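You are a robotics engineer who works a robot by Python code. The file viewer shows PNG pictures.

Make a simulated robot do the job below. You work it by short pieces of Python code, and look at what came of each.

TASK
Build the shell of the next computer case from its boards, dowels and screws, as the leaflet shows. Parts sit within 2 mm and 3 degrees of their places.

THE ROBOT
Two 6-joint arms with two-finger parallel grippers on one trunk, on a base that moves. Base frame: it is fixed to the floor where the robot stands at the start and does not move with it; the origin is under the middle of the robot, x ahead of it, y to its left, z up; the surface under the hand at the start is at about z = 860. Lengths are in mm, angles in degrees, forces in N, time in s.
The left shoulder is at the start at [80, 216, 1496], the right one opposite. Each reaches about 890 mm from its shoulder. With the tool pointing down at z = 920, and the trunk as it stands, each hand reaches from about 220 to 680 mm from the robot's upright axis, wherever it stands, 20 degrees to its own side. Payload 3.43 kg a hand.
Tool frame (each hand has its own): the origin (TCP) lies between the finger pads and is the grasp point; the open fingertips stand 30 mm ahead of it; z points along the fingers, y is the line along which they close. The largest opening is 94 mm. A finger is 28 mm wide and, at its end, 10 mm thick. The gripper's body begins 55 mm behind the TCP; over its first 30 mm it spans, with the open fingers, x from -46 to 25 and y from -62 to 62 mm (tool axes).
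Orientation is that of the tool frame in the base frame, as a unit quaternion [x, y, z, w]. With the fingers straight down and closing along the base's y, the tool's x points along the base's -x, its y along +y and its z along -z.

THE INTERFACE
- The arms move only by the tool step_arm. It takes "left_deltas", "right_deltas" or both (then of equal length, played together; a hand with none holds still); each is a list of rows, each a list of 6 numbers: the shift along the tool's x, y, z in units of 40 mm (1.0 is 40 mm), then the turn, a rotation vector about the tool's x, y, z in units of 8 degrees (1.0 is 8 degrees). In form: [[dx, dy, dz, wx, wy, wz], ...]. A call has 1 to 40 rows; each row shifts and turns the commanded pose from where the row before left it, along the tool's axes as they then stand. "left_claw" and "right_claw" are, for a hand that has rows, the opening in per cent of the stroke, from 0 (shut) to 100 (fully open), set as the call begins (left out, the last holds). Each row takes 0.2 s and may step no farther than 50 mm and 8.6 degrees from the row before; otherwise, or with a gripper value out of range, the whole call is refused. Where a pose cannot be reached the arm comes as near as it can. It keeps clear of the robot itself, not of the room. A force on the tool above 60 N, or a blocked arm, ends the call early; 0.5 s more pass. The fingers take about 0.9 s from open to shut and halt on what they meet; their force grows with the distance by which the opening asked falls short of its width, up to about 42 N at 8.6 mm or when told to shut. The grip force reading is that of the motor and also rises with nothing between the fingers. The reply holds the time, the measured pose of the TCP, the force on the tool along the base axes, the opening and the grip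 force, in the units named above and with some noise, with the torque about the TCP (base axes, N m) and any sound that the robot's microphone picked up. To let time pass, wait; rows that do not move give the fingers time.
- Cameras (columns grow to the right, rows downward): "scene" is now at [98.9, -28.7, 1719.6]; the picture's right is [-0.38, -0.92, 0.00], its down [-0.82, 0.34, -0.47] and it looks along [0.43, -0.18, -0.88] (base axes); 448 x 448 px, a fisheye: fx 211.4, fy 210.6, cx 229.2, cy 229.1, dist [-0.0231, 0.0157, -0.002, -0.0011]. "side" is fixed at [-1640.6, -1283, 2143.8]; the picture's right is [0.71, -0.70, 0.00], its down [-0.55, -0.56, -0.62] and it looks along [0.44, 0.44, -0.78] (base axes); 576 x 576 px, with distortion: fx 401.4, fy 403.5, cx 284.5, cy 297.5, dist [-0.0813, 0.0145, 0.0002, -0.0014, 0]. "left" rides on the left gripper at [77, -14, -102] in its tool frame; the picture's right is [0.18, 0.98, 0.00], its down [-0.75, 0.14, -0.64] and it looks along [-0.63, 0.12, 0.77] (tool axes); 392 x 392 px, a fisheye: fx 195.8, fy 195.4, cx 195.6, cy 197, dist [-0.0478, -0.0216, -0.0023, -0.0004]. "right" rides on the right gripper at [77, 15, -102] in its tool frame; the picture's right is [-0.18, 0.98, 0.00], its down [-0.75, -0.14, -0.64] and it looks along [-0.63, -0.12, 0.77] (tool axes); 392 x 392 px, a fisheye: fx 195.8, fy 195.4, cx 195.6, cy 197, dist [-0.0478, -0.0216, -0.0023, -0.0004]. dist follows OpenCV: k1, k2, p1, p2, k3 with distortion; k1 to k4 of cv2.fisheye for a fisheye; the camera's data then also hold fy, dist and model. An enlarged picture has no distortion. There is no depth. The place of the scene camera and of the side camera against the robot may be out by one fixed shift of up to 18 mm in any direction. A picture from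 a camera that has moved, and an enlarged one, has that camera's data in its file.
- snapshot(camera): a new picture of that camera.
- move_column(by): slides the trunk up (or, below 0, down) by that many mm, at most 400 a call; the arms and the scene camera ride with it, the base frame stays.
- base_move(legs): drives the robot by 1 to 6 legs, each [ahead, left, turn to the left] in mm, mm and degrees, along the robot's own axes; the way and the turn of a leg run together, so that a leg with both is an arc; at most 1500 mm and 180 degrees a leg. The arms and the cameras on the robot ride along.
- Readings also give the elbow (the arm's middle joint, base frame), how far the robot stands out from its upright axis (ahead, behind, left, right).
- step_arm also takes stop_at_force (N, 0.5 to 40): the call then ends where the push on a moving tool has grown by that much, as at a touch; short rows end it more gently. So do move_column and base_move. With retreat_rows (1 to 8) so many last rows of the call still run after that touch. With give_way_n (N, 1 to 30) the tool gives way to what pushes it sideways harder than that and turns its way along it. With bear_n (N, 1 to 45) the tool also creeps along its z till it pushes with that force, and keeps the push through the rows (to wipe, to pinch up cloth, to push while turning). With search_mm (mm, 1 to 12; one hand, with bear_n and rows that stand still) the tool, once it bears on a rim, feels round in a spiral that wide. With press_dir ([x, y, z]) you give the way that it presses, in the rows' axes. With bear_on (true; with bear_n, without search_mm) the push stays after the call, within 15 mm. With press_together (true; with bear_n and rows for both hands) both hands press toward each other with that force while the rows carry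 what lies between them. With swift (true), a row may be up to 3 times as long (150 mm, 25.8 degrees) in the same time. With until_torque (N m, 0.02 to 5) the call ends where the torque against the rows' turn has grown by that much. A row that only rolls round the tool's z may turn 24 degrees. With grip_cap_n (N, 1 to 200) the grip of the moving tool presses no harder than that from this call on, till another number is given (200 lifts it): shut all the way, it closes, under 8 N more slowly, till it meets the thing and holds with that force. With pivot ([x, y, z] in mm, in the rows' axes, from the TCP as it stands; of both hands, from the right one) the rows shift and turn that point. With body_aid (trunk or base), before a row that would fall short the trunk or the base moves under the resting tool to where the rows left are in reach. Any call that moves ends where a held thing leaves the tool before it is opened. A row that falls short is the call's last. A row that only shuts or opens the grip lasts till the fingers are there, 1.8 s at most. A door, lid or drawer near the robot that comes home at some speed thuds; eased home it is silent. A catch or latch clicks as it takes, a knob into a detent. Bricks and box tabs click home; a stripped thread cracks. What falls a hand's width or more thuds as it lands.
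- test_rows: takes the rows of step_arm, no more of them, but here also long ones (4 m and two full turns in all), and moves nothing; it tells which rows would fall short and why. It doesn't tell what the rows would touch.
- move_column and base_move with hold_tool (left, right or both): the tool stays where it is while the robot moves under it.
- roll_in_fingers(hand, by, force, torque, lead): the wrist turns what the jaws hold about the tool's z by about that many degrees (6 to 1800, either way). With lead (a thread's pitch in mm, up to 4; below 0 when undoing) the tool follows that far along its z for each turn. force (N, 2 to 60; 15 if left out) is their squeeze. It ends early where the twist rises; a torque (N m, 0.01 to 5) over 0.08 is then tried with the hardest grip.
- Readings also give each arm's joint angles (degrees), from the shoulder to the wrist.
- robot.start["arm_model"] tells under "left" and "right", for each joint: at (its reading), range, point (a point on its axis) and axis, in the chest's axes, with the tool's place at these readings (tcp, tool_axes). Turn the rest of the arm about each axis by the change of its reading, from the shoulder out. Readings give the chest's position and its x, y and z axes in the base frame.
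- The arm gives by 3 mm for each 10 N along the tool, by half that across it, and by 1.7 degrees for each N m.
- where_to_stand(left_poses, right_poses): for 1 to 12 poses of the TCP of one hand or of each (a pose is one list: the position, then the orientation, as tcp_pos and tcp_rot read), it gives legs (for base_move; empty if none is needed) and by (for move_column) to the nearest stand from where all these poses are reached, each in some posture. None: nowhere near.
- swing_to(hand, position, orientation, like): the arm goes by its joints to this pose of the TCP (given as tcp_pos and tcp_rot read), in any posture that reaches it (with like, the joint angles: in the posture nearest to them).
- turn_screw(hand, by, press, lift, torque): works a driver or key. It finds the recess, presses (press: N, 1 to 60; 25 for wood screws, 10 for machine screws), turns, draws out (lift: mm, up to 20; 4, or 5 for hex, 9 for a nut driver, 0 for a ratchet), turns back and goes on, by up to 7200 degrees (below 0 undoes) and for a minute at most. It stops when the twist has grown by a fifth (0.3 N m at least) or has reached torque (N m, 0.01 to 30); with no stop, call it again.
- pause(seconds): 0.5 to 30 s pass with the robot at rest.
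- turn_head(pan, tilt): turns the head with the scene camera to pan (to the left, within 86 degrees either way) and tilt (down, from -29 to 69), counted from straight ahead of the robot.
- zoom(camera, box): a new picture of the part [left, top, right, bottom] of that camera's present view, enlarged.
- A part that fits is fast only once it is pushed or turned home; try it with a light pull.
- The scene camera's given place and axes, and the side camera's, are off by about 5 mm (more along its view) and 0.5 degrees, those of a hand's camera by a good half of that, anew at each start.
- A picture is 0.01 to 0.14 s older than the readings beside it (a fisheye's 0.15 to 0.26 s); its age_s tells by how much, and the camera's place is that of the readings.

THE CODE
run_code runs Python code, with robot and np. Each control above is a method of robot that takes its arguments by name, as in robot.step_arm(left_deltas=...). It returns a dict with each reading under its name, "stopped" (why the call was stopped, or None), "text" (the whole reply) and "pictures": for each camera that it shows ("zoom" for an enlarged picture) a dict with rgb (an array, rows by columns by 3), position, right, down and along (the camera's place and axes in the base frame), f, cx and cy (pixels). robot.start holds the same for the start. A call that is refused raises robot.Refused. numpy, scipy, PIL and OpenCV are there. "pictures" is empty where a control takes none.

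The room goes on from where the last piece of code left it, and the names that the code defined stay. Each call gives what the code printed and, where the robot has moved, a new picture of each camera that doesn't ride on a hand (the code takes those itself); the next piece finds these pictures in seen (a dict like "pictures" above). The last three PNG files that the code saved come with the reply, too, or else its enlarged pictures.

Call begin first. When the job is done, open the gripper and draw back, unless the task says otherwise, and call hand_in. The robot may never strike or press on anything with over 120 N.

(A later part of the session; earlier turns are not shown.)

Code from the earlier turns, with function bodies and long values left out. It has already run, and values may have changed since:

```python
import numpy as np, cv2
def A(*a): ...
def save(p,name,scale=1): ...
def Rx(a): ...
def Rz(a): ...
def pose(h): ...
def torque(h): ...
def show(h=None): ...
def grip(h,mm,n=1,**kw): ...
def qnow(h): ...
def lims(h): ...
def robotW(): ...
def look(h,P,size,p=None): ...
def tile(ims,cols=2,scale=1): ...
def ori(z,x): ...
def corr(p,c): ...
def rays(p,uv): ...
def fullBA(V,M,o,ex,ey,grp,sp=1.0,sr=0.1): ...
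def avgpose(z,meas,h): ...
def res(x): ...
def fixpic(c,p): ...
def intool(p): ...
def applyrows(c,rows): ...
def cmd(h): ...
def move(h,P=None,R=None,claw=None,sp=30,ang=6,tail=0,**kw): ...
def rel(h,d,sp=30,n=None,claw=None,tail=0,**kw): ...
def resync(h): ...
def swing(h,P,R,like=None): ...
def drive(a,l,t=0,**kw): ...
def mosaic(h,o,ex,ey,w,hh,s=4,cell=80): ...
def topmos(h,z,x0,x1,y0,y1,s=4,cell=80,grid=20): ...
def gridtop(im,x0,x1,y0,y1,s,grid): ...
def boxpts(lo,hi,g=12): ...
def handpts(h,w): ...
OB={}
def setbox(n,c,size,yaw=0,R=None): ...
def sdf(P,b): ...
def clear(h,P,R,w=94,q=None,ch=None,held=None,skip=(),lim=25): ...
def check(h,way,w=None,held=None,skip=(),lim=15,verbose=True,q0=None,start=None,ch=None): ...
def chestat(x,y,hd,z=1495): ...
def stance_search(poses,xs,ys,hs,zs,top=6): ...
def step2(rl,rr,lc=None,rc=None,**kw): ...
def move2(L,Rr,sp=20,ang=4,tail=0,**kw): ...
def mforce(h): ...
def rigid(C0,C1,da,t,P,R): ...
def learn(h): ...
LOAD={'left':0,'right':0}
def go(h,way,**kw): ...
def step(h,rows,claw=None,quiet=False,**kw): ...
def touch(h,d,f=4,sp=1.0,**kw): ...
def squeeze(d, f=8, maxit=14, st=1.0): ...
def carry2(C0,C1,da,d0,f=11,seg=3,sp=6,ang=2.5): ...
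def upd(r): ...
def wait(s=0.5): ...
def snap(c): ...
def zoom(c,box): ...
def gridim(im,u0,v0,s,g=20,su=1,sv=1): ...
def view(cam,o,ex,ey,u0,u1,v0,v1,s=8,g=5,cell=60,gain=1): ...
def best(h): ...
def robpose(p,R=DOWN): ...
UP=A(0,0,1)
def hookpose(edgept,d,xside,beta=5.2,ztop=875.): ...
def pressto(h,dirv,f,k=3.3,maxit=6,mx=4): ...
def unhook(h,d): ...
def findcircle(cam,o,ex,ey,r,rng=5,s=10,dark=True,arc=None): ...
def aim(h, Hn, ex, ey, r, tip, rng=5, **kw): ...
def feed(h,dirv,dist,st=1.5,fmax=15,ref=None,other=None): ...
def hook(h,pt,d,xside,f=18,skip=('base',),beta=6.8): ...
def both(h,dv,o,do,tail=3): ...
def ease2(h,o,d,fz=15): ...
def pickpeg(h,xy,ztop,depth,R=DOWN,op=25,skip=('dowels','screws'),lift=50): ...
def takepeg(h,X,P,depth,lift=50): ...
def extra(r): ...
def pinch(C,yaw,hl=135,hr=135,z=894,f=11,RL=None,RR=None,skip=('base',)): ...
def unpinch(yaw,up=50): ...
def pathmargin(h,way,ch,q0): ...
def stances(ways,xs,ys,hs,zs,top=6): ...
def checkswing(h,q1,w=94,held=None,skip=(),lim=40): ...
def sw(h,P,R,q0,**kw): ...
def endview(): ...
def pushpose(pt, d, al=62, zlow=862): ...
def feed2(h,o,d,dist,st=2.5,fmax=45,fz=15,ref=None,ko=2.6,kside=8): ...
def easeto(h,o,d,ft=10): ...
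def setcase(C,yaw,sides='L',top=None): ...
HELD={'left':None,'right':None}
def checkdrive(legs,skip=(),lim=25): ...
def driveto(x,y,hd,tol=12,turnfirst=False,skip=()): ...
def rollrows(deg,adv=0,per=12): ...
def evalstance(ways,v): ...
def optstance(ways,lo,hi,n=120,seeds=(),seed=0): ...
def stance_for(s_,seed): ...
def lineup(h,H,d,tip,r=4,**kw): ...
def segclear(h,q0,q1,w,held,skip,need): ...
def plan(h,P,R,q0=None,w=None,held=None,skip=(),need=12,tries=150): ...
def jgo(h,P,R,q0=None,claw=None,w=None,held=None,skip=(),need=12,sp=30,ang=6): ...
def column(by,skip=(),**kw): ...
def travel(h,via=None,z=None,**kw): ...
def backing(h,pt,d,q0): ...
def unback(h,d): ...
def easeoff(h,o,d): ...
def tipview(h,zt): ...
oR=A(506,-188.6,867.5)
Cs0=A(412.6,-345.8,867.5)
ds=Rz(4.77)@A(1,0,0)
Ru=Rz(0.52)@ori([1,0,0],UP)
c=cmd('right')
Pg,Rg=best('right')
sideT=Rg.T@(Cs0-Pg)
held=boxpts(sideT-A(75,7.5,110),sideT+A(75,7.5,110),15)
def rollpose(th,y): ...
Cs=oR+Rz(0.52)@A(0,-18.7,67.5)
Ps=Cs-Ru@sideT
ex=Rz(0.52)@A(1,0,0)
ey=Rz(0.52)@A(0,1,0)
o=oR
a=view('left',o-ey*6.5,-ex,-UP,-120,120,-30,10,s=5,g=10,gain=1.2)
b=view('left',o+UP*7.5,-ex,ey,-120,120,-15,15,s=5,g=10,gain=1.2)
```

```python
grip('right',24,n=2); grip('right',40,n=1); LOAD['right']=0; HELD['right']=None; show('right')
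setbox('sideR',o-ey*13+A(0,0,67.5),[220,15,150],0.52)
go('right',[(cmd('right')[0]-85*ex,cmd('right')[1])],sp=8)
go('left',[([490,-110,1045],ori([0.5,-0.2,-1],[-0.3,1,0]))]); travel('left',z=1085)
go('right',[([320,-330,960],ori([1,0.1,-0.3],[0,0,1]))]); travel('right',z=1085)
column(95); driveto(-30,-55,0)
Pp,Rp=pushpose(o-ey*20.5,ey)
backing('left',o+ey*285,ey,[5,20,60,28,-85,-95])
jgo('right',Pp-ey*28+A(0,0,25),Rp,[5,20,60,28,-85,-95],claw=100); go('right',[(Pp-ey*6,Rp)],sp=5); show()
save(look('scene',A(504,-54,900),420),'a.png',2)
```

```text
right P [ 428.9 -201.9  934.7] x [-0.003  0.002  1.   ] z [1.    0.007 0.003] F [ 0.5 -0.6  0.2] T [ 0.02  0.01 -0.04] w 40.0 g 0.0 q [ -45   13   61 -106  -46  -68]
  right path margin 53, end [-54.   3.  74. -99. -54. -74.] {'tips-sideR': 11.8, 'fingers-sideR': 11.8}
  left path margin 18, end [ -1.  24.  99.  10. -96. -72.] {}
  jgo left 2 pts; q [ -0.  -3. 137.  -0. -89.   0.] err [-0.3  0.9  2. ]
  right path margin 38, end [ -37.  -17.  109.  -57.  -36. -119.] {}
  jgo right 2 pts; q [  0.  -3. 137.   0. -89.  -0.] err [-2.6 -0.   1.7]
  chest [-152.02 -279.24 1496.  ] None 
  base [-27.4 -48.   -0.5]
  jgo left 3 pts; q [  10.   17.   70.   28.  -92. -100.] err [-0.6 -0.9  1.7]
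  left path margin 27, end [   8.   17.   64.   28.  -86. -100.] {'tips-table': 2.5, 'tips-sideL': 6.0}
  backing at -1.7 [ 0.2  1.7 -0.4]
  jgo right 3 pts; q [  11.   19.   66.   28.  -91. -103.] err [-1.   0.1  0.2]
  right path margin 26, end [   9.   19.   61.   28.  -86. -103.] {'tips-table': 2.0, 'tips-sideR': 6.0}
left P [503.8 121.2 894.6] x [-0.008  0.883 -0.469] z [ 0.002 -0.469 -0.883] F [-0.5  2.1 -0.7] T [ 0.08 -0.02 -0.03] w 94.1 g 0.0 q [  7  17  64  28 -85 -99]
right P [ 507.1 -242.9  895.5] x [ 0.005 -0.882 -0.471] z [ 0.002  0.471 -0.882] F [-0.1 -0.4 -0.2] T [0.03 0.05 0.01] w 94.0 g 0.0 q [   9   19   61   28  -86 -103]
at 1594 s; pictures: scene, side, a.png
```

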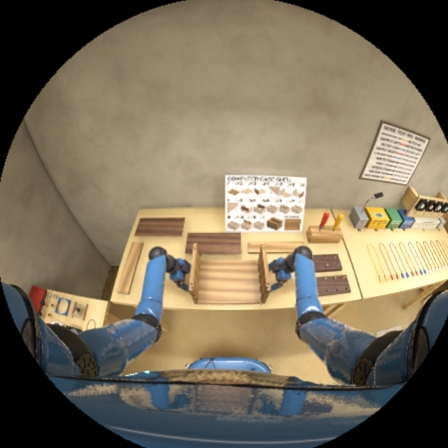

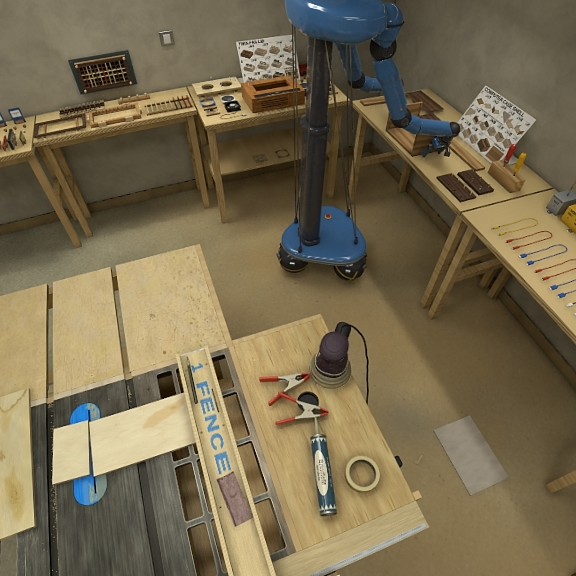

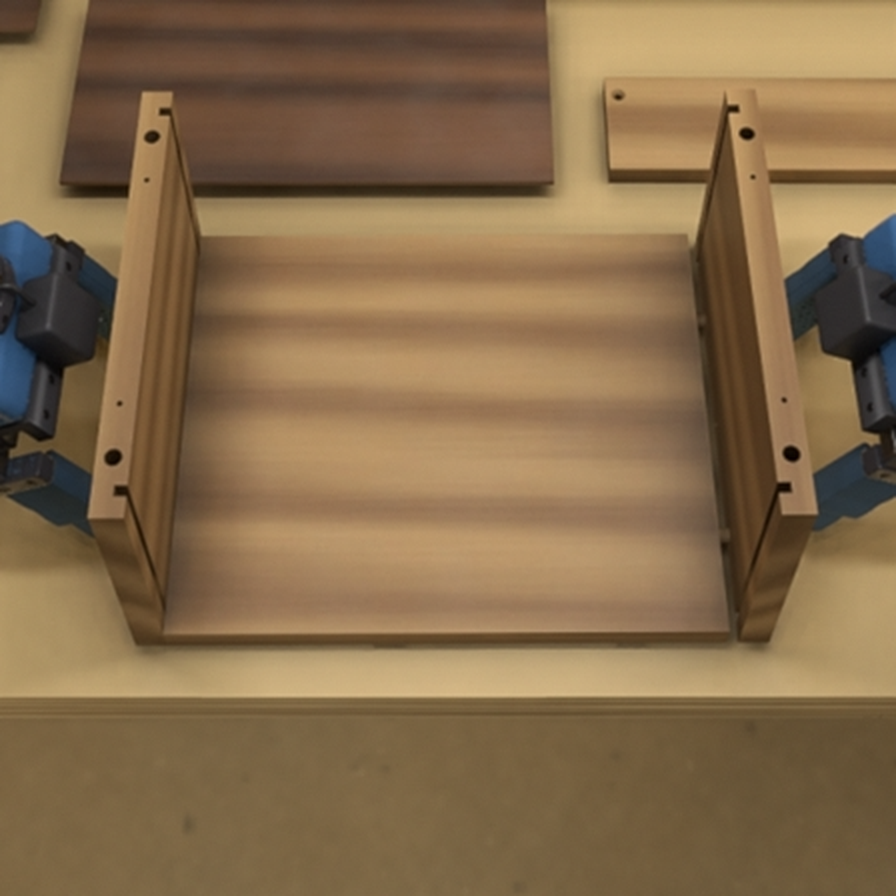

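```python
import inspect,glob,os
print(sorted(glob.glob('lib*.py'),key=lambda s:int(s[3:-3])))
import re
src={}
for f in sorted(glob.glob('lib*.py'),key=lambda s:int(s[3:-3])):
    t=open(f).read()
    for m in re.finditer(r'^def (\w+)\(.*?(?=^\S|\Z)',t,flags=re.S|re.M):
        src[m.group(1)]=m.group(0)
for n in ['feed2','easeto','easeoff','feed','backing','unback','pushpose','pressto','carry2','pinch','unpinch','squeeze','rigid','move2','both','setcase','setbox','look','view','topmos']:
    print(src.get(n,n+' ??'))
```

```text
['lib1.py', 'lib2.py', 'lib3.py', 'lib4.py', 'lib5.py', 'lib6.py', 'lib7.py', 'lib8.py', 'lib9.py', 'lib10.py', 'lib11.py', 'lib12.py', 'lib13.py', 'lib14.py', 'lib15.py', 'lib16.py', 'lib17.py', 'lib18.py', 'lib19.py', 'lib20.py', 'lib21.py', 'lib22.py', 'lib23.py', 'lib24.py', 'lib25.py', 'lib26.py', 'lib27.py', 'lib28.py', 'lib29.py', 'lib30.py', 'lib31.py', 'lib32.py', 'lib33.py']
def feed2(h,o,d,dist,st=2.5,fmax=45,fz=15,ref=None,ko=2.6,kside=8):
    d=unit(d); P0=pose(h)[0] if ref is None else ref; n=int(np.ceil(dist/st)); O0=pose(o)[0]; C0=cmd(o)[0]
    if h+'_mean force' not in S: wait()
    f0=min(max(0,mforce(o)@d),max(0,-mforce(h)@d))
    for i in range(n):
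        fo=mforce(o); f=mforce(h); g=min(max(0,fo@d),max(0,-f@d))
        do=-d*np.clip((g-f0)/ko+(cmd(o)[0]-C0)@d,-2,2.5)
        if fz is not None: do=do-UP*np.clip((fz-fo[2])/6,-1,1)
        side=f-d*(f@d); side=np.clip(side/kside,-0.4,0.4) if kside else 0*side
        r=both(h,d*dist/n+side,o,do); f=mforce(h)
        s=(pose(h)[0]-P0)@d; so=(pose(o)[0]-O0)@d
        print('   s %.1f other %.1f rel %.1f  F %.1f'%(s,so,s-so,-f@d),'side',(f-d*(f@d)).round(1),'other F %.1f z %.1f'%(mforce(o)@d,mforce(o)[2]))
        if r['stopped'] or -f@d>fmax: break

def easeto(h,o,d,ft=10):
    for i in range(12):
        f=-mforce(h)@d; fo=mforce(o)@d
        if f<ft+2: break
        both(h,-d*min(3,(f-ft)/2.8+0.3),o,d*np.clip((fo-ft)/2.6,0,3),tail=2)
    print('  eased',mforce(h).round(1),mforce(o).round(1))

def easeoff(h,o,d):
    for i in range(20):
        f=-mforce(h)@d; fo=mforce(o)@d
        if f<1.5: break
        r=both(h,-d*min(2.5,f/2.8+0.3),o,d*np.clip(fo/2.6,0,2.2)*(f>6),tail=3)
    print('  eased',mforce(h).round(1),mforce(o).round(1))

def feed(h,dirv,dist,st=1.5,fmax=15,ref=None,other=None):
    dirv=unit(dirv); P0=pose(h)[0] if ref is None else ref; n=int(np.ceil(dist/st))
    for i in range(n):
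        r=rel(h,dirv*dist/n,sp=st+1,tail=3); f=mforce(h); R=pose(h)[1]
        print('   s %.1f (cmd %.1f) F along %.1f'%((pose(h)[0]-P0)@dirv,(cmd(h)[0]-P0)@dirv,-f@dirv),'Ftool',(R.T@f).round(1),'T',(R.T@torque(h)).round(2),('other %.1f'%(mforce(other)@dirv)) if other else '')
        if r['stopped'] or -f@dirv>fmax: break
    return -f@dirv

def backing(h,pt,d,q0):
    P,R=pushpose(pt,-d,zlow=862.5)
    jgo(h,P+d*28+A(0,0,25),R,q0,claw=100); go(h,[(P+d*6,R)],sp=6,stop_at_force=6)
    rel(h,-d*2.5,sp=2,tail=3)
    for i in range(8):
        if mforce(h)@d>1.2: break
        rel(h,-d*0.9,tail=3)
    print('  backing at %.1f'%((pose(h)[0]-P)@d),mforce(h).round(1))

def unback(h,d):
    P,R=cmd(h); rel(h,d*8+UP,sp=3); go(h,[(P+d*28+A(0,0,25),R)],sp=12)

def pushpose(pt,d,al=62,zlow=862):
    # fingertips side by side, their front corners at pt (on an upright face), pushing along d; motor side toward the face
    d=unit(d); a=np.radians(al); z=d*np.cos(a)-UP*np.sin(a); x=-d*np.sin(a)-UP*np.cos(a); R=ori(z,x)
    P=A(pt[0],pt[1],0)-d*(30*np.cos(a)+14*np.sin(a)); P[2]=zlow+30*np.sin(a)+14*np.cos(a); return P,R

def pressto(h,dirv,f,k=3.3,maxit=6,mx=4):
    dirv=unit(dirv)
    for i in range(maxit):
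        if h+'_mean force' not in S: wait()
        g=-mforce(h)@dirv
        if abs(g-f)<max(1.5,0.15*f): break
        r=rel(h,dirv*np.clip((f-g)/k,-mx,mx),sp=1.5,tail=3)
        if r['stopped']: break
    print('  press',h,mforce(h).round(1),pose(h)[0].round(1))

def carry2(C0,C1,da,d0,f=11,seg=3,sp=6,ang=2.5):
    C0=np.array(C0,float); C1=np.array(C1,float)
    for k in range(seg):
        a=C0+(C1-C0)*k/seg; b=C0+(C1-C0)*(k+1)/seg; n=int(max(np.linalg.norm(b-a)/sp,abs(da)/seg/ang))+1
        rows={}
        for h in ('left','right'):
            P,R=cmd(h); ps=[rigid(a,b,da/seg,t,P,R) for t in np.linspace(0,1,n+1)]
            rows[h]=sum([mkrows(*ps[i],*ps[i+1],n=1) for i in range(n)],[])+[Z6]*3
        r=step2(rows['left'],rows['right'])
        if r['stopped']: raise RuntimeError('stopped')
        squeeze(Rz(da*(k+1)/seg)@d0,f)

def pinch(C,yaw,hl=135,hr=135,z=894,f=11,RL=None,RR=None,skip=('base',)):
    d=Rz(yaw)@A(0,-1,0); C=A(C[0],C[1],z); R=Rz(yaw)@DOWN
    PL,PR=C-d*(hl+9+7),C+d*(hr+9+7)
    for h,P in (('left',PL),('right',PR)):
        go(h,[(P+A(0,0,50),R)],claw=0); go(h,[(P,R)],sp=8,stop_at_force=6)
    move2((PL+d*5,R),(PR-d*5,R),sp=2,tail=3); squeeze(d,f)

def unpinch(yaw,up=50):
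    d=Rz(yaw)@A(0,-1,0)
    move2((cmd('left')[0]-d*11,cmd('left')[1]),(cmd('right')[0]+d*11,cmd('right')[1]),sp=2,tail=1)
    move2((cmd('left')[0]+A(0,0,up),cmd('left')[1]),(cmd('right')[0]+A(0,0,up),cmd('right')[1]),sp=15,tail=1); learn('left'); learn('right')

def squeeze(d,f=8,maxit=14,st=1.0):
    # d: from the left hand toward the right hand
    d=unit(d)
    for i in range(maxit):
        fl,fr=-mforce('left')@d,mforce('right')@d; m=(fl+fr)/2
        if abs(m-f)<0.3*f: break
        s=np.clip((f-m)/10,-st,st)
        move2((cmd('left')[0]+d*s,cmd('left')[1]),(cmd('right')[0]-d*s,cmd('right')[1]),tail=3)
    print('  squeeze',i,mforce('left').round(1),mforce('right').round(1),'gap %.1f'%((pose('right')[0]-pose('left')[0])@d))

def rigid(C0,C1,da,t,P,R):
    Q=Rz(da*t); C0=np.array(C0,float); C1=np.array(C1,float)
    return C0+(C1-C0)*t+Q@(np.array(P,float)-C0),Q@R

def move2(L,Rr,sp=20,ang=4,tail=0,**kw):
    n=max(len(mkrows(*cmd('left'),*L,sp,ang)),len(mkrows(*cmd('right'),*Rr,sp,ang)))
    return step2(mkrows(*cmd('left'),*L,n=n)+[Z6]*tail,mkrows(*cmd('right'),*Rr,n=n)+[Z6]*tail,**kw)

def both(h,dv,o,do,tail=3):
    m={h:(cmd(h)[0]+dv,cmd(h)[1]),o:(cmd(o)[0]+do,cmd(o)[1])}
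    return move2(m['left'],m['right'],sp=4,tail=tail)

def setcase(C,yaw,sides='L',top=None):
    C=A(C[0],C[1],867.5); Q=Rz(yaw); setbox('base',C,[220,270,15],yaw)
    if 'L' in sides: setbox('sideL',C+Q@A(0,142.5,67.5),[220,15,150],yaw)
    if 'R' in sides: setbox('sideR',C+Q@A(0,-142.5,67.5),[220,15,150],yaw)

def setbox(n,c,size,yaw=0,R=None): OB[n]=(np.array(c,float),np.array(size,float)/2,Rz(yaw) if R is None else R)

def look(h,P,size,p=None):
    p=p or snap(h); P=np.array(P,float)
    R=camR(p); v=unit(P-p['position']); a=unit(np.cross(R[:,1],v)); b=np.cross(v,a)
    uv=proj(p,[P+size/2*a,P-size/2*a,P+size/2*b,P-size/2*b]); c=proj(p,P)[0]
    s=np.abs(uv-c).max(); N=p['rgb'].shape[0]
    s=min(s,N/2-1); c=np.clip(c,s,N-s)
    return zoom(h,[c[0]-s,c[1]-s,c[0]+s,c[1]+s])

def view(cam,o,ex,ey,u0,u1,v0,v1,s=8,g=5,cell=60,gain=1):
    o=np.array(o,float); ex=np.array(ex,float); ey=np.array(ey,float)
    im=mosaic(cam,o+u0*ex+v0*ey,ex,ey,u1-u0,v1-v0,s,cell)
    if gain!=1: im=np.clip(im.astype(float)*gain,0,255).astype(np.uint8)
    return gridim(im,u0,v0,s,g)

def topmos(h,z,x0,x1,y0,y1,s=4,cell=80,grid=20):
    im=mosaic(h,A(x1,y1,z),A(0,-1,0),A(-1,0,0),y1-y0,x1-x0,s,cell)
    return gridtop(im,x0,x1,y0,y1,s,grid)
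at 1594 s; pictures: none, as the robot has not moved
```

```python
wait(); show(); print(ey,Pp)
feed2('right','left',ey,12,st=1.5,fmax=14,fz=None,ref=Pp)
save(look('scene',A(504,-54,900),420),'a.png')
```

```text
left P [503.8 121.2 894.6] x [-0.008  0.883 -0.469] z [ 0.002 -0.469 -0.883] F [-0.5  2.2  0. ] T [ 0.07 -0.   -0.05] w 94.1 g 0.2 q [  7  17  64  28 -85 -99]
right P [ 507.1 -242.8  895.3] x [ 0.005 -0.882 -0.471] z [ 0.002  0.471 -0.882] F [-0.1  0.7  0.1] T [ 0.   -0.05 -0.02] w 94.0 g 0.2 q [   9   19   61   28  -86 -103]
[-0.01  1.    0.  ] [ 506.43 -235.54  895.06]
   s -6.1 other 0.0 rel -6.1  F 0.0 side [-0.1 -0.   0.1] other F 2.7 z -0.1
   s -3.8 other 0.0 rel -3.8  F 0.2 side [0.  0.  0.2] other F 2.6 z -0.2
   s -2.1 other 0.0 rel -2.1  F 0.3 side [0.2 0.  0.2] other F 2.0 z -0.3
   s -1.3 other 0.0 rel -1.3  F 0.1 side [0.2 0.  0.2] other F 2.6 z -0.0
   s 0.7 other -0.1 rel 0.8  F 2.4 side [-0.2 -0.   0.1] other F 2.8 z -0.2
   s 0.9 other -0.1 rel 1.0  F 5.5 side [ 0.3  0.  -0.2] other F 4.1 z -0.1
   s -0.2 other -0.2 rel 0.0  F 7.6 side [ 0.3  0.  -0.2] other F 6.2 z -0.2
   s 1.1 other -0.2 rel 1.3  F 11.1 side [-0.  -0.   0.4] other F 9.5 z -0.1
at 1602 s; pictures: scene, side, a.png
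```

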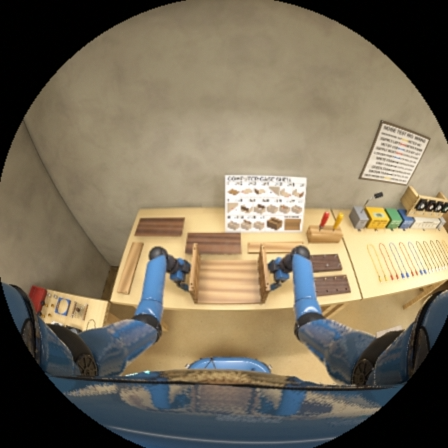

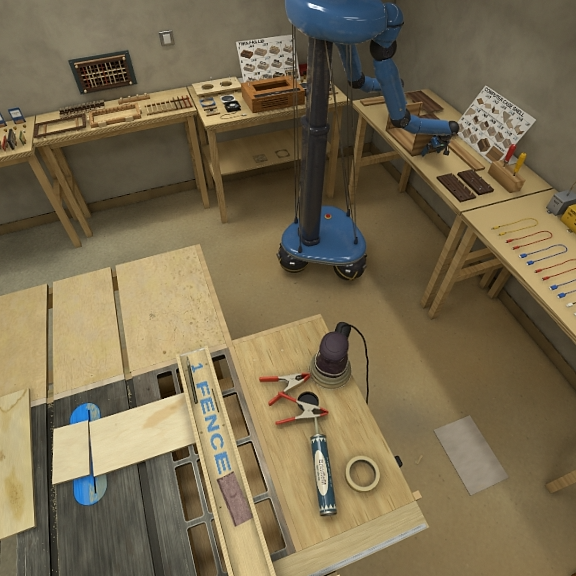

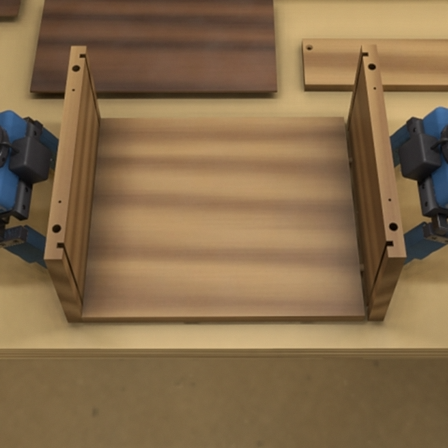

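```python
feed2('right','left',ey,20,st=2,fmax=39,fz=None,ref=Pp)
save(tile([look('scene',A(504,-54,900),420),look('scene',A(420,-190,880),90)]),'a.png')
```

```text
s 1.9 other -0.1 rel 2.0  F 13.3 side [0.  0.  0.1] other F 10.2 z -0.1
   s 1.8 other -0.1 rel 1.9  F 16.5 side [-0.4 -0.   0.5] other F 11.2 z -0.4
   s 3.8 other 0.3 rel 3.5  F 18.6 side [-0.  -0.   0.1] other F 13.9 z -0.0
   s 5.5 other 0.4 rel 5.1  F 21.8 side [-0.2 -0.  -0.2] other F 16.8 z -0.1
   s 5.2 other 1.3 rel 3.9  F 24.3 side [-0.4 -0.  -0.6] other F 19.2 z -0.2
   s 7.4 other 1.5 rel 5.9  F 28.1 side [-0.1 -0.   0.5] other F 22.5 z -0.3
   s 5.2 other 1.0 rel 4.2  F 30.9 side [-0.8 -0.  -0.8] other F 27.1 z 0.2
   s 5.4 other 0.9 rel 4.5  F 36.7 side [ 0.6  0.  -0.1] other F 32.0 z 0.7
   s 7.1 other 0.8 rel 6.4  F 43.4 side [-1.2 -0.   0.4] other F 38.5 z 0.6
at 1610 s; pictures: scene, side, a.png
```

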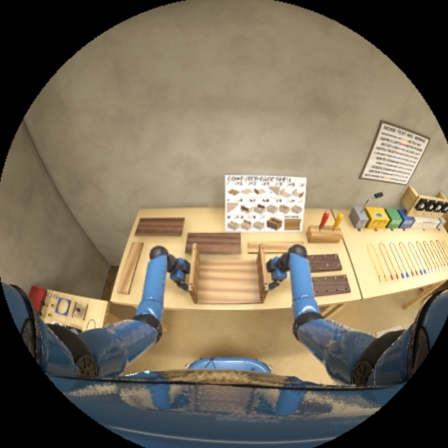

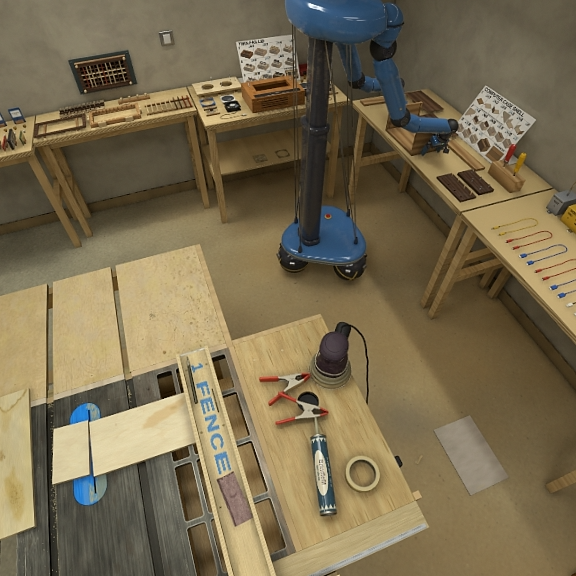

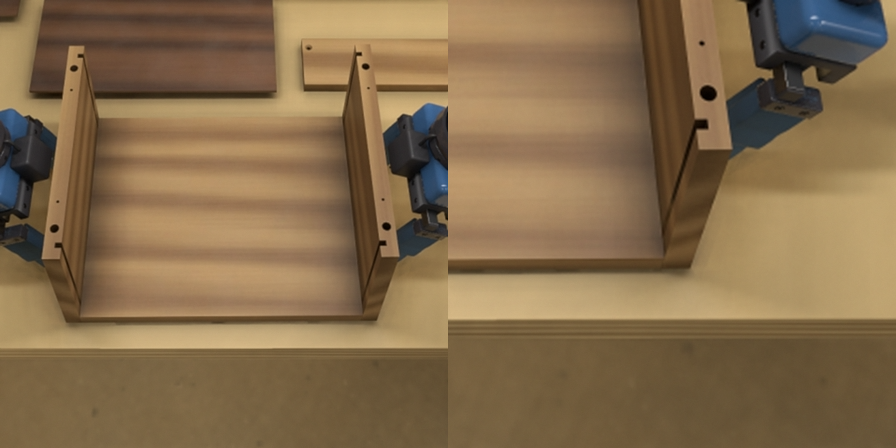

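```python
easeto('right','left',ey,12); show()
p=look('scene',A(504,-54,900),420)
save(tile([look('scene',A(396,-190,870),40),look('scene',A(612,-187,875),40),look('scene',A(394,80,870),40),look('scene',A(612,82,875),40)]),'a.png')
save(topmos('scene',1010,380,640,-230,120,s=3.5),'b.png')
save(topmos('scene',875,360,640,-230,120,s=3.5),'c.png')
```

```text
eased [  0.3 -13.5   0. ] [-0.  11.4  0.2]
left P [503.1 122.9 895. ] x [-0.008  0.888 -0.459] z [ 0.004 -0.459 -0.888] F [-0.2 11.2  0.5] T [ 0.25 -0.01 -0.09] w 94.1 g 0.0 q [  7  17  64  27 -85 -99]
right P [ 509.3 -228.8  894.4] x [ 0.007 -0.89  -0.455] z [-0.005  0.455 -0.89 ] F [ -0.2 -13.6  -0.7] T [-0.31  0.    0.07] w 94.0 g 0.0 q [   7   19   62   27  -85 -101]
at 1614 s; pictures: scene, side, a.png, b.png, c.png
```

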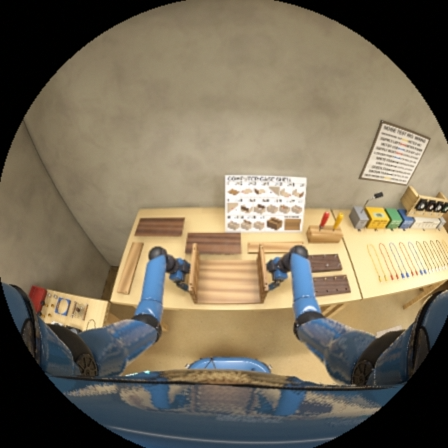

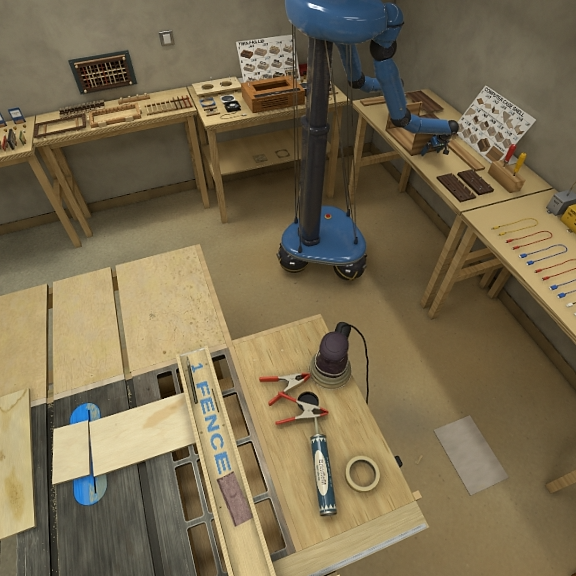

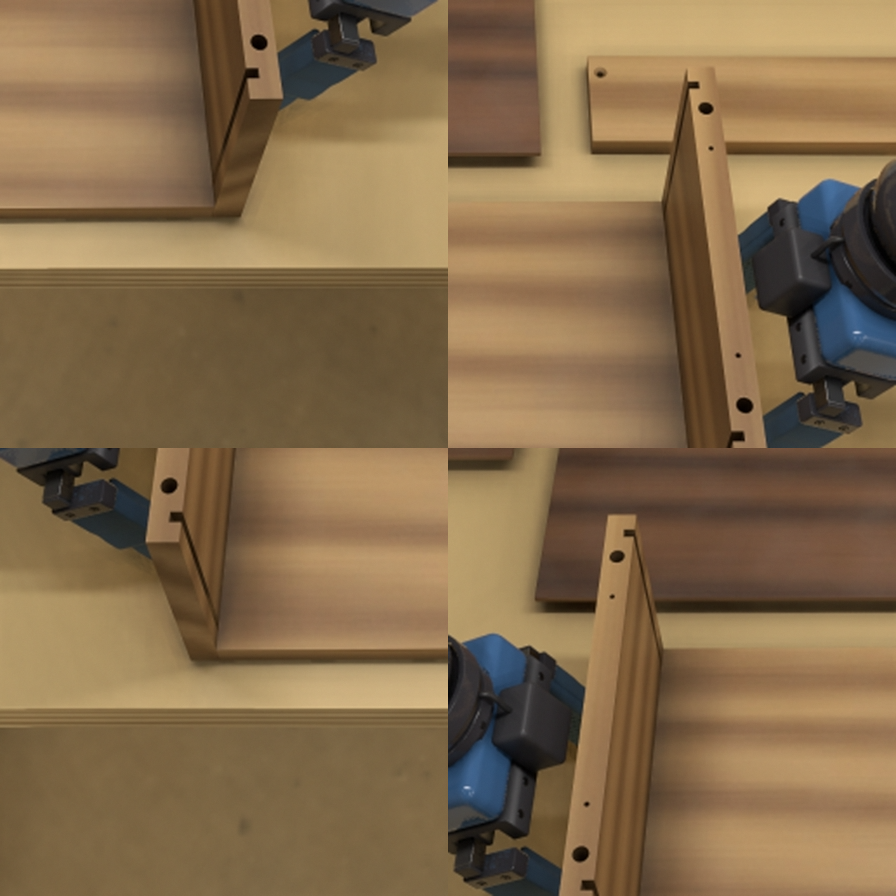

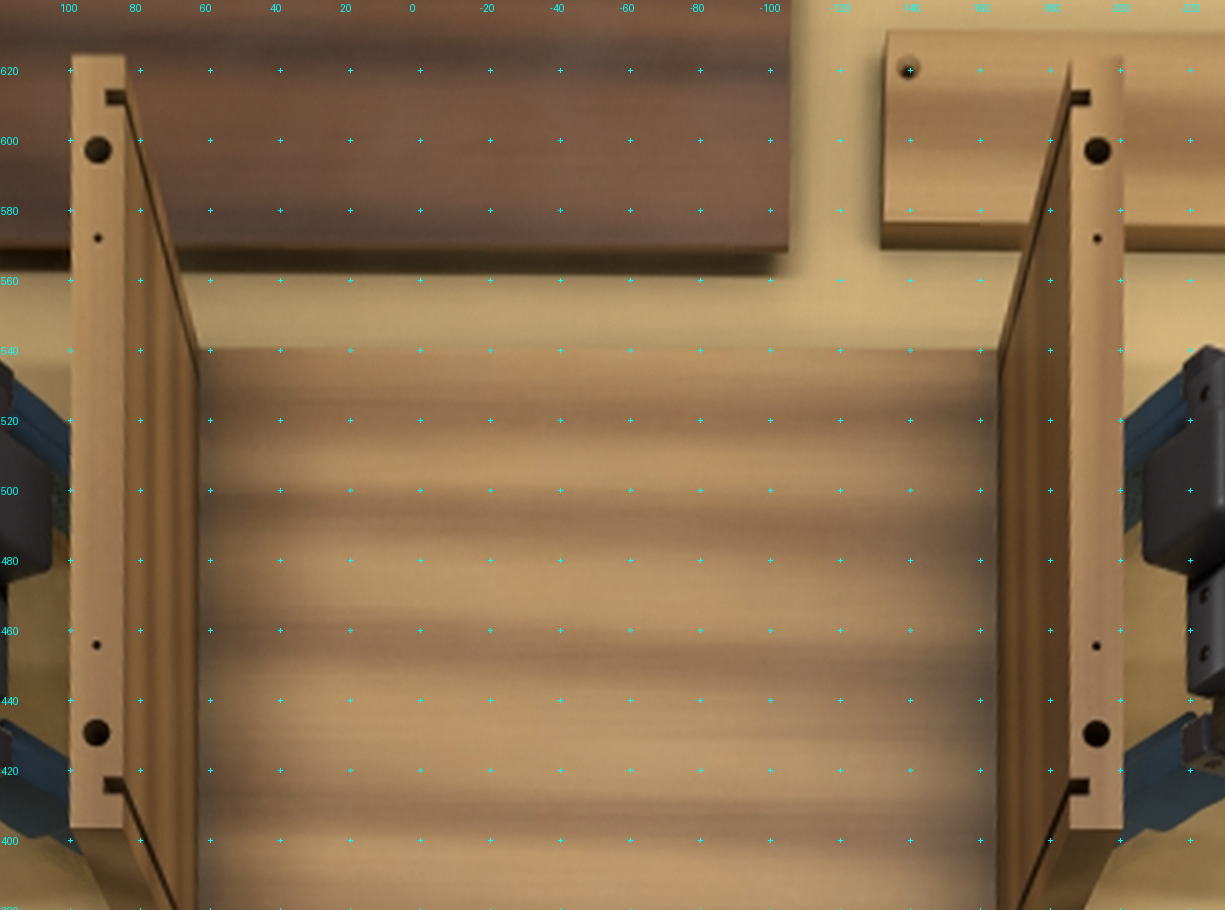

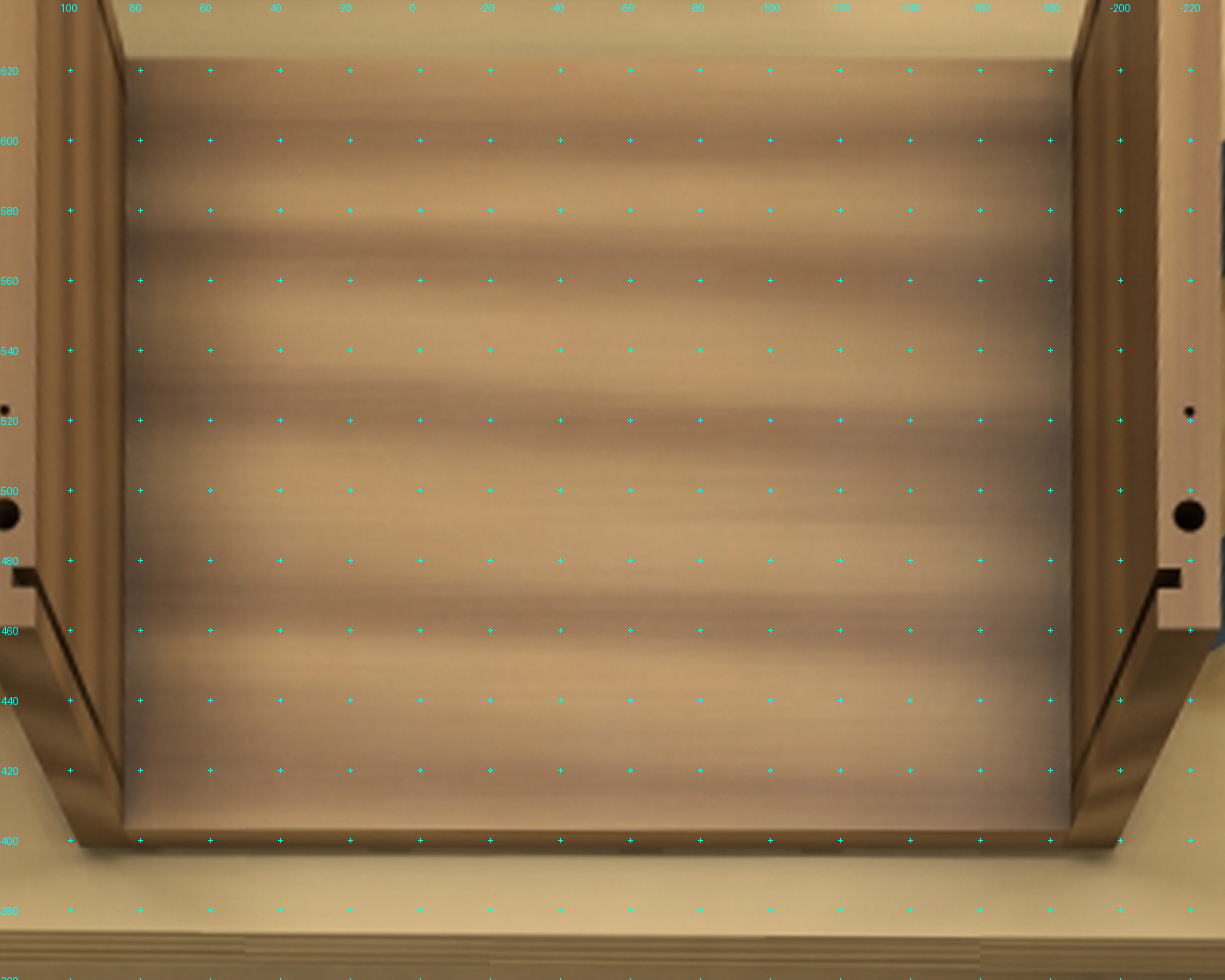

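```python
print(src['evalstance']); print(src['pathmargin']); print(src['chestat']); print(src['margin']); print(lims('right'),lims('left'))
C0=(pose('left')[0]+pose('right')[0])/2; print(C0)
C0=A(506.2,-53.0,0); C1=A(454,-50,0)
ways=[]
for h in ('left','right'):
    P,R=cmd(h); way=[rigid(C0,C1,-46,t,P,R) for t in np.linspace(0,1,7)]
    print(h,check(h,way,skip=('base','sideL','sideR','table')))
    ways.append((h,way,[qnow(h)]))
```

```text
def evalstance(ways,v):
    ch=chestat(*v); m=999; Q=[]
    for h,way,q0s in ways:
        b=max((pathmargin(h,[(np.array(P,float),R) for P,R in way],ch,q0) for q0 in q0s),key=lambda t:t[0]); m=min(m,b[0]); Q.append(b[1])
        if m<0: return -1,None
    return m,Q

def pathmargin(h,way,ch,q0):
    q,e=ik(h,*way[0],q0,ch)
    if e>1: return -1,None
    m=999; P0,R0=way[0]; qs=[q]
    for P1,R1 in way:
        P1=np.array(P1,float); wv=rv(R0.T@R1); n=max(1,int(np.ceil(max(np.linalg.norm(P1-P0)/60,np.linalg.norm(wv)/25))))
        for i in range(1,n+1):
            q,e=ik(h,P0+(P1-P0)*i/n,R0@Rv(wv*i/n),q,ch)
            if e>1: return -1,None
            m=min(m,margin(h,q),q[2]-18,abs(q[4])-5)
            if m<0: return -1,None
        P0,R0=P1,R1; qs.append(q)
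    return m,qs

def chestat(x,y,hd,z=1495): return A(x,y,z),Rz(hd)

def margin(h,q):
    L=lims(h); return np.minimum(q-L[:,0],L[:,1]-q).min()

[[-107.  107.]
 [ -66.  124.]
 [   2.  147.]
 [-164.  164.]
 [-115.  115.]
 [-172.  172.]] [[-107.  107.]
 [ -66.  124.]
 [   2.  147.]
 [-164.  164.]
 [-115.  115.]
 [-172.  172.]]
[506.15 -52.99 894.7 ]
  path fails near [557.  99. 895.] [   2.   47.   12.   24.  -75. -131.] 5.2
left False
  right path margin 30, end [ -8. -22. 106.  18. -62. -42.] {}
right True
at 1614 s; pictures: none, as the robot has not moved
```

```python
x0,y0,h0=robotW(); print(robotW())
for z in (1450,1420,1390,1360,1330):
    m,Q=evalstance(ways,(x0,y0,h0,z)); print(z,m,None if Q is None else [(q[0].round(0),q[-1].round(0)) for q in Q])
d7=Rz(-45)@A(0,1,0); H7=A(454,-50,867.5)-d7*150; print(H7)
def lvl(d,roll=0): return ori(d,UP)@Rz(roll)
wR=[(H7-d7*62,lvl(d7,r)) for r in (-60,0,60)]+[(H7-d7*165,lvl(d7,r)) for r in (90,0,-90)]
Pb,Rb=pushpose(A(454,-50,0)+d7*150,-d7,zlow=862.5)
ways7=[('right',wR,[[0,10,90,0,-60,0],[0,10,90,60,-60,-60],[0,10,90,-60,-60,60]]),('left',[(Pb,Rb)],[[0,20,60,20,-80,-130],[0,20,60,20,-80,130]])]
st7=optstance(ways7,(-350,-150,-45,1250),(-20,150,20,1496),n=150,seeds=[(-150,90,-23,1410)])
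```

```text
(np.float64(-27.563318247096063), np.float64(-48.41036549344883), -0.5)
1450 -1 None
1420 -1 None
1390 9.66301660790495 [(array([   7.,   15.,   86.,   29., -103.,  -90.]), array([  -2.,   45.,   36.,   20., -101., -133.])), (array([   6.,   17.,   84.,   29., -103.,  -91.]), array([ -8., -22., 125.,  16., -80., -36.]))]
1360 4.834970511943453 [(array([   7.,   16.,   90.,   29., -107.,  -87.]), array([  -2.,   43.,   45.,   21., -107., -130.])), (array([   6.,   17.,   88.,   29., -107.,  -89.]), array([ -8., -22., 130.,  16., -86., -35.]))]
1330 0.3171765053120197 [(array([   7.,   17.,   94.,   30., -112.,  -85.]), array([  -2.,   42.,   52.,   22., -113., -128.])), (array([   6.,   18.,   92.,   30., -112.,  -86.]), array([ -8., -20., 135.,  16., -91., -33.]))]
[ 347.93 -156.07  867.5 ]
margin 14 [ -93.  111.  -24. 1375.] [(array([ 16.,   5.,  64.,  92., -85.,   9.]), array([  32.,    6.,   62.,   86., -101.,  -22.])), (array([  12.,   44.,   41.,   24., -100., -121.]), array([  12.,   44.,   41.,   24., -100., -121.]))]
at 1614 s; pictures: none, as the robot has not moved
```

```python
ey=A(0,1,0)
for i in range(3): both('right',-ey*3,'left',ey*3,tail=1)
wait(); PL,PR=pose('left'),pose('right'); show()
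column(-100,hold_tool='both'); wait(); show()
RLp=pushpose(A(0,0,0),-ey)[1]; RRp=pushpose(A(0,0,0),ey)[1]
PLp=pushpose(A(506,97,0),-ey,zlow=863)[0]; PRp=pushpose(A(506,-203,0),ey,zlow=863)[0]; print(PLp,PRp)
move2((PLp+ey*2,RLp),(PRp-ey*2,RRp),sp=2,tail=3); show()
squeeze(-ey,11); show()
```

```text
left P [503.4 129.  893.7] x [-0.01   0.884 -0.467] z [ 0.004 -0.467 -0.884] F [ 0.6 -0.4  0. ] T [ 0.01  0.   -0.01] w 94.1 g 0.0 q [   8   17   64   28  -86 -100]
right P [ 508.6 -233.8  894.5] x [ 0.007 -0.884 -0.467] z [-0.003  0.467 -0.884] F [ 0.3  0.  -0.8] T [-0.02  0.01 -0.02] w 94.0 g 0.1 q [   8   20   61   28  -85 -102]
  chest [ -27.65  -48.45 1396.1 ] None 
left P [503.4 129.2 894. ] x [-0.009  0.885 -0.466] z [ 0.005 -0.466 -0.885] F [-0.5  0.3  0.8] T [ 0.02 -0.01  0.01] w 94.1 g 0.1 q [   8   15   85   28 -102  -91]
right P [ 508.5 -233.5  894.2] x [ 0.007 -0.884 -0.467] z [-0.003  0.467 -0.884] F [-0.1  0.4 -0.5] T [-0.01  0.    0.  ] w 94.0 g 0.0 q [   8   17   82   28 -102  -93]
[506.   123.45 896.06] [ 506.   -229.45  896.06]
left P [504.7 123.5 896. ] x [-0.001  0.884 -0.468] z [-0.001 -0.468 -0.884] F [-0.4  0.1 -1.3] T [-0.03  0.03  0.01] w 94.1 g 0.2 q [   7   16   85   28 -102  -91]
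right P [ 505.2 -229.6  897.1] x [-0.002 -0.884 -0.468] z [-0.003  0.468 -0.884] F [-0.2  0.5 -0.2] T [0.01 0.   0.01] w 94.0 g 0.1 q [   7   17   84   28 -103  -92]
  squeeze 5 [-0.4  8.8 -0.1] [ 0.1 -6.6 -0.1] gap 352.1
left P [505.3 123.5 896. ] x [-0.008  0.889 -0.458] z [ 0.003 -0.458 -0.889] F [-0.   8.2 -1. ] T [ 0.16 -0.02  0.15] w 94.1 g 0.1 q [   7   16   85   28 -102  -90]
right P [ 506.5 -228.6  897.7] x [ 0.008 -0.886 -0.464] z [-0.006  0.464 -0.886] F [-0.8 -6.6 -0.2] T [-0.11  0.    0.28] w 94.1 g 0.1 q [   7   17   83   28 -103  -92]
at 1625 s; pictures: scene, side
```

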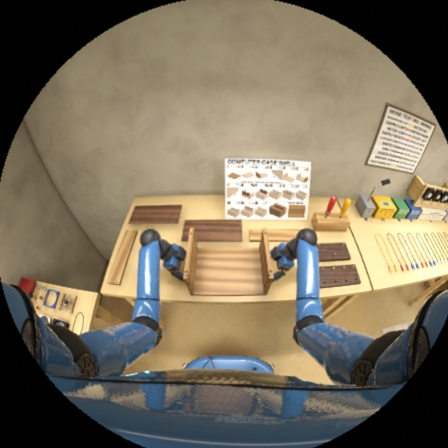

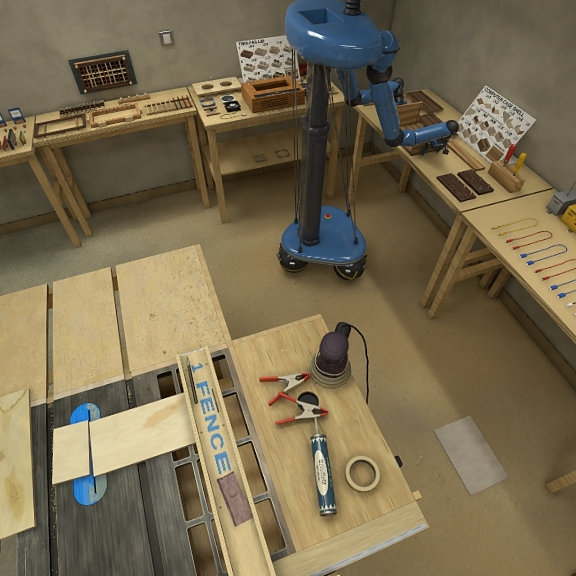

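```python
squeeze(-ey,13)
Ca=A(506,-53,0); Cb=A(480,-52,0); Cc=A(453,-50,0)
carry2(Ca,Cb,-15,-ey,f=13,seg=2)
save(look('scene',A(480,-54,900),480),'a.png'); show()
```

```text
squeeze 1 [-0.1 11.2  0.1] [ -0.3 -10.1  -0.2] gap 351.9
  squeeze 0 [ 1.2 10.4 -0.2] [ -1.  -10.1   0.1] gap 352.7
  squeeze 0 [ 2.5  9.6 -0. ] [-2.2 -9.   0.1] gap 351.5
left P [523.8 118.3 896.1] x [ 0.217  0.859 -0.465] z [-0.107 -0.452 -0.885] F [2.5 9.4 0.8] T [ 0.16 -0.06  0.46] w 94.1 g 0.0 q [   6   23   74   27 -105 -104]
right P [ 434.  -221.5  896.9] x [-0.222 -0.858 -0.464] z [ 0.114  0.45  -0.886] F [-2.7 -8.8  0.6] T [-0.18  0.05  0.49] w 94.0 g 0.0 q [   7    1  103   28 -100  -77]
at 1629 s; pictures: scene, side, a.png
```

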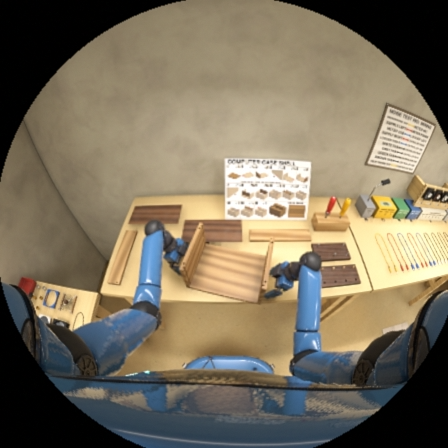

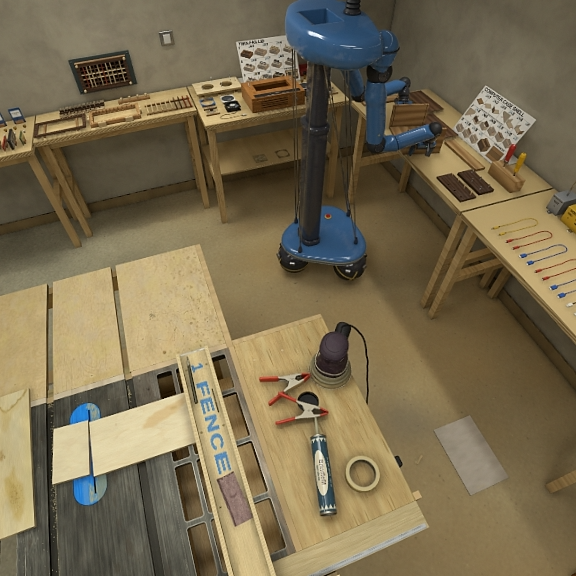

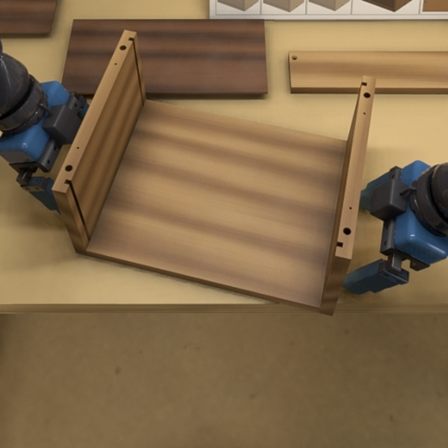

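```python
carry2(Cb,Cc,-32,Rz(-15)@(-ey),f=13,seg=4)
save(look('scene',A(450,-54,900),500),'a.png'); show()
save(topmos('scene',875,260,680,-260,160,s=2.2),'b.png')
```

```text
squeeze 0 [ 3.7  9.  -0. ] [-3.4 -8.1 -0. ] gap 352.0
  squeeze 0 [4.9 8.5 0.1] [-4.4 -7.4 -0. ] gap 352.6
  squeeze 1 [6.9 7.8 0.4] [-6.3 -8.1  0.1] gap 352.4
  squeeze 0 [ 7.4  7.5 -0.5] [-5.7 -5.9 -0. ] gap 352.3
left P [581.6  70.5 897.5] x [ 0.641  0.615 -0.46 ] z [-0.33  -0.32  -0.888] F [6.9 6.4 0.9] T [ 0.12 -0.1   0.5 ] w 94.1 g 0.0 q [  -2   47   32   20  -98 -134]
right P [ 323.3 -169.   897.7] x [-0.638 -0.616 -0.461] z [ 0.334  0.318 -0.887] F [-6.5 -6.3 -0.5] T [-0.1   0.13  0.32] w 94.0 g 0.1 q [ -9 -24 126  16 -79 -35]
at 1637 s; pictures: scene, side, a.png, b.png
```

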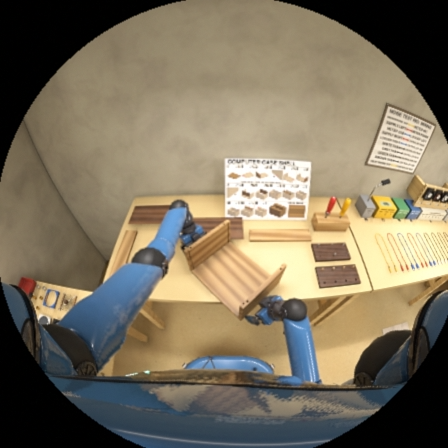

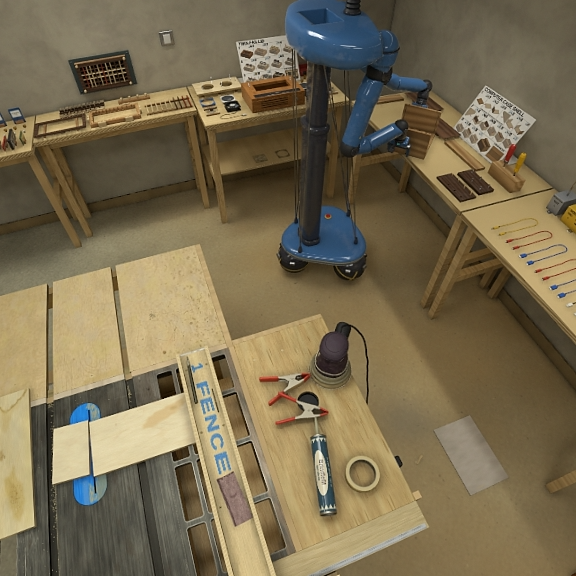

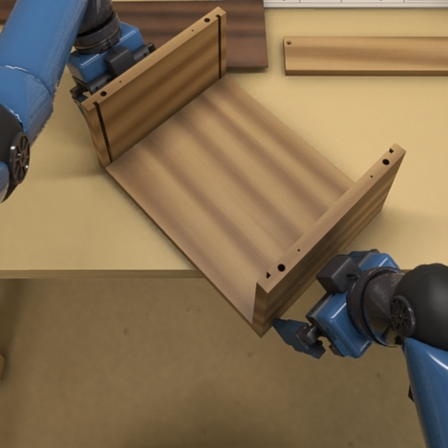

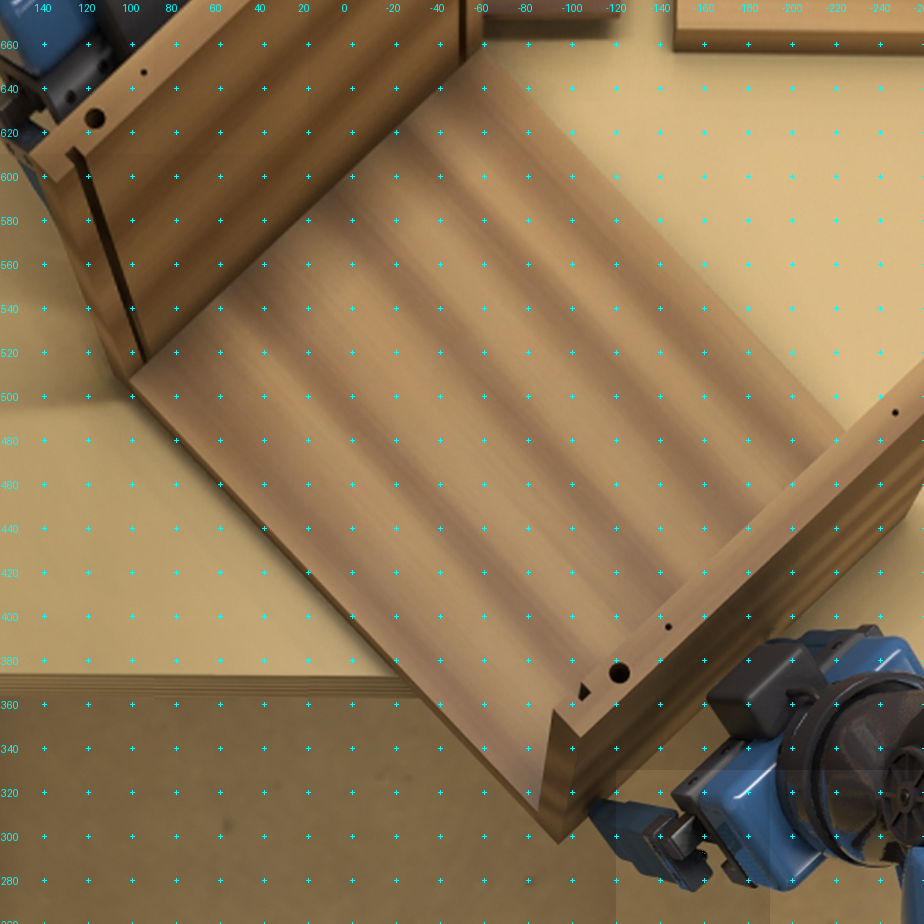

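```python
save(topmos('scene',879.5,600,820,-160,200,s=3),'a.png')
save(topmos('scene',1010,280,680,-280,140,s=2.2),'b.png')
print(mforce('left'),mforce('right'))
```

```text
[ 6.86  6.57 -0.37] [-5.6  -5.61  0.15]
at 1637 s; pictures: a.png, b.png
```

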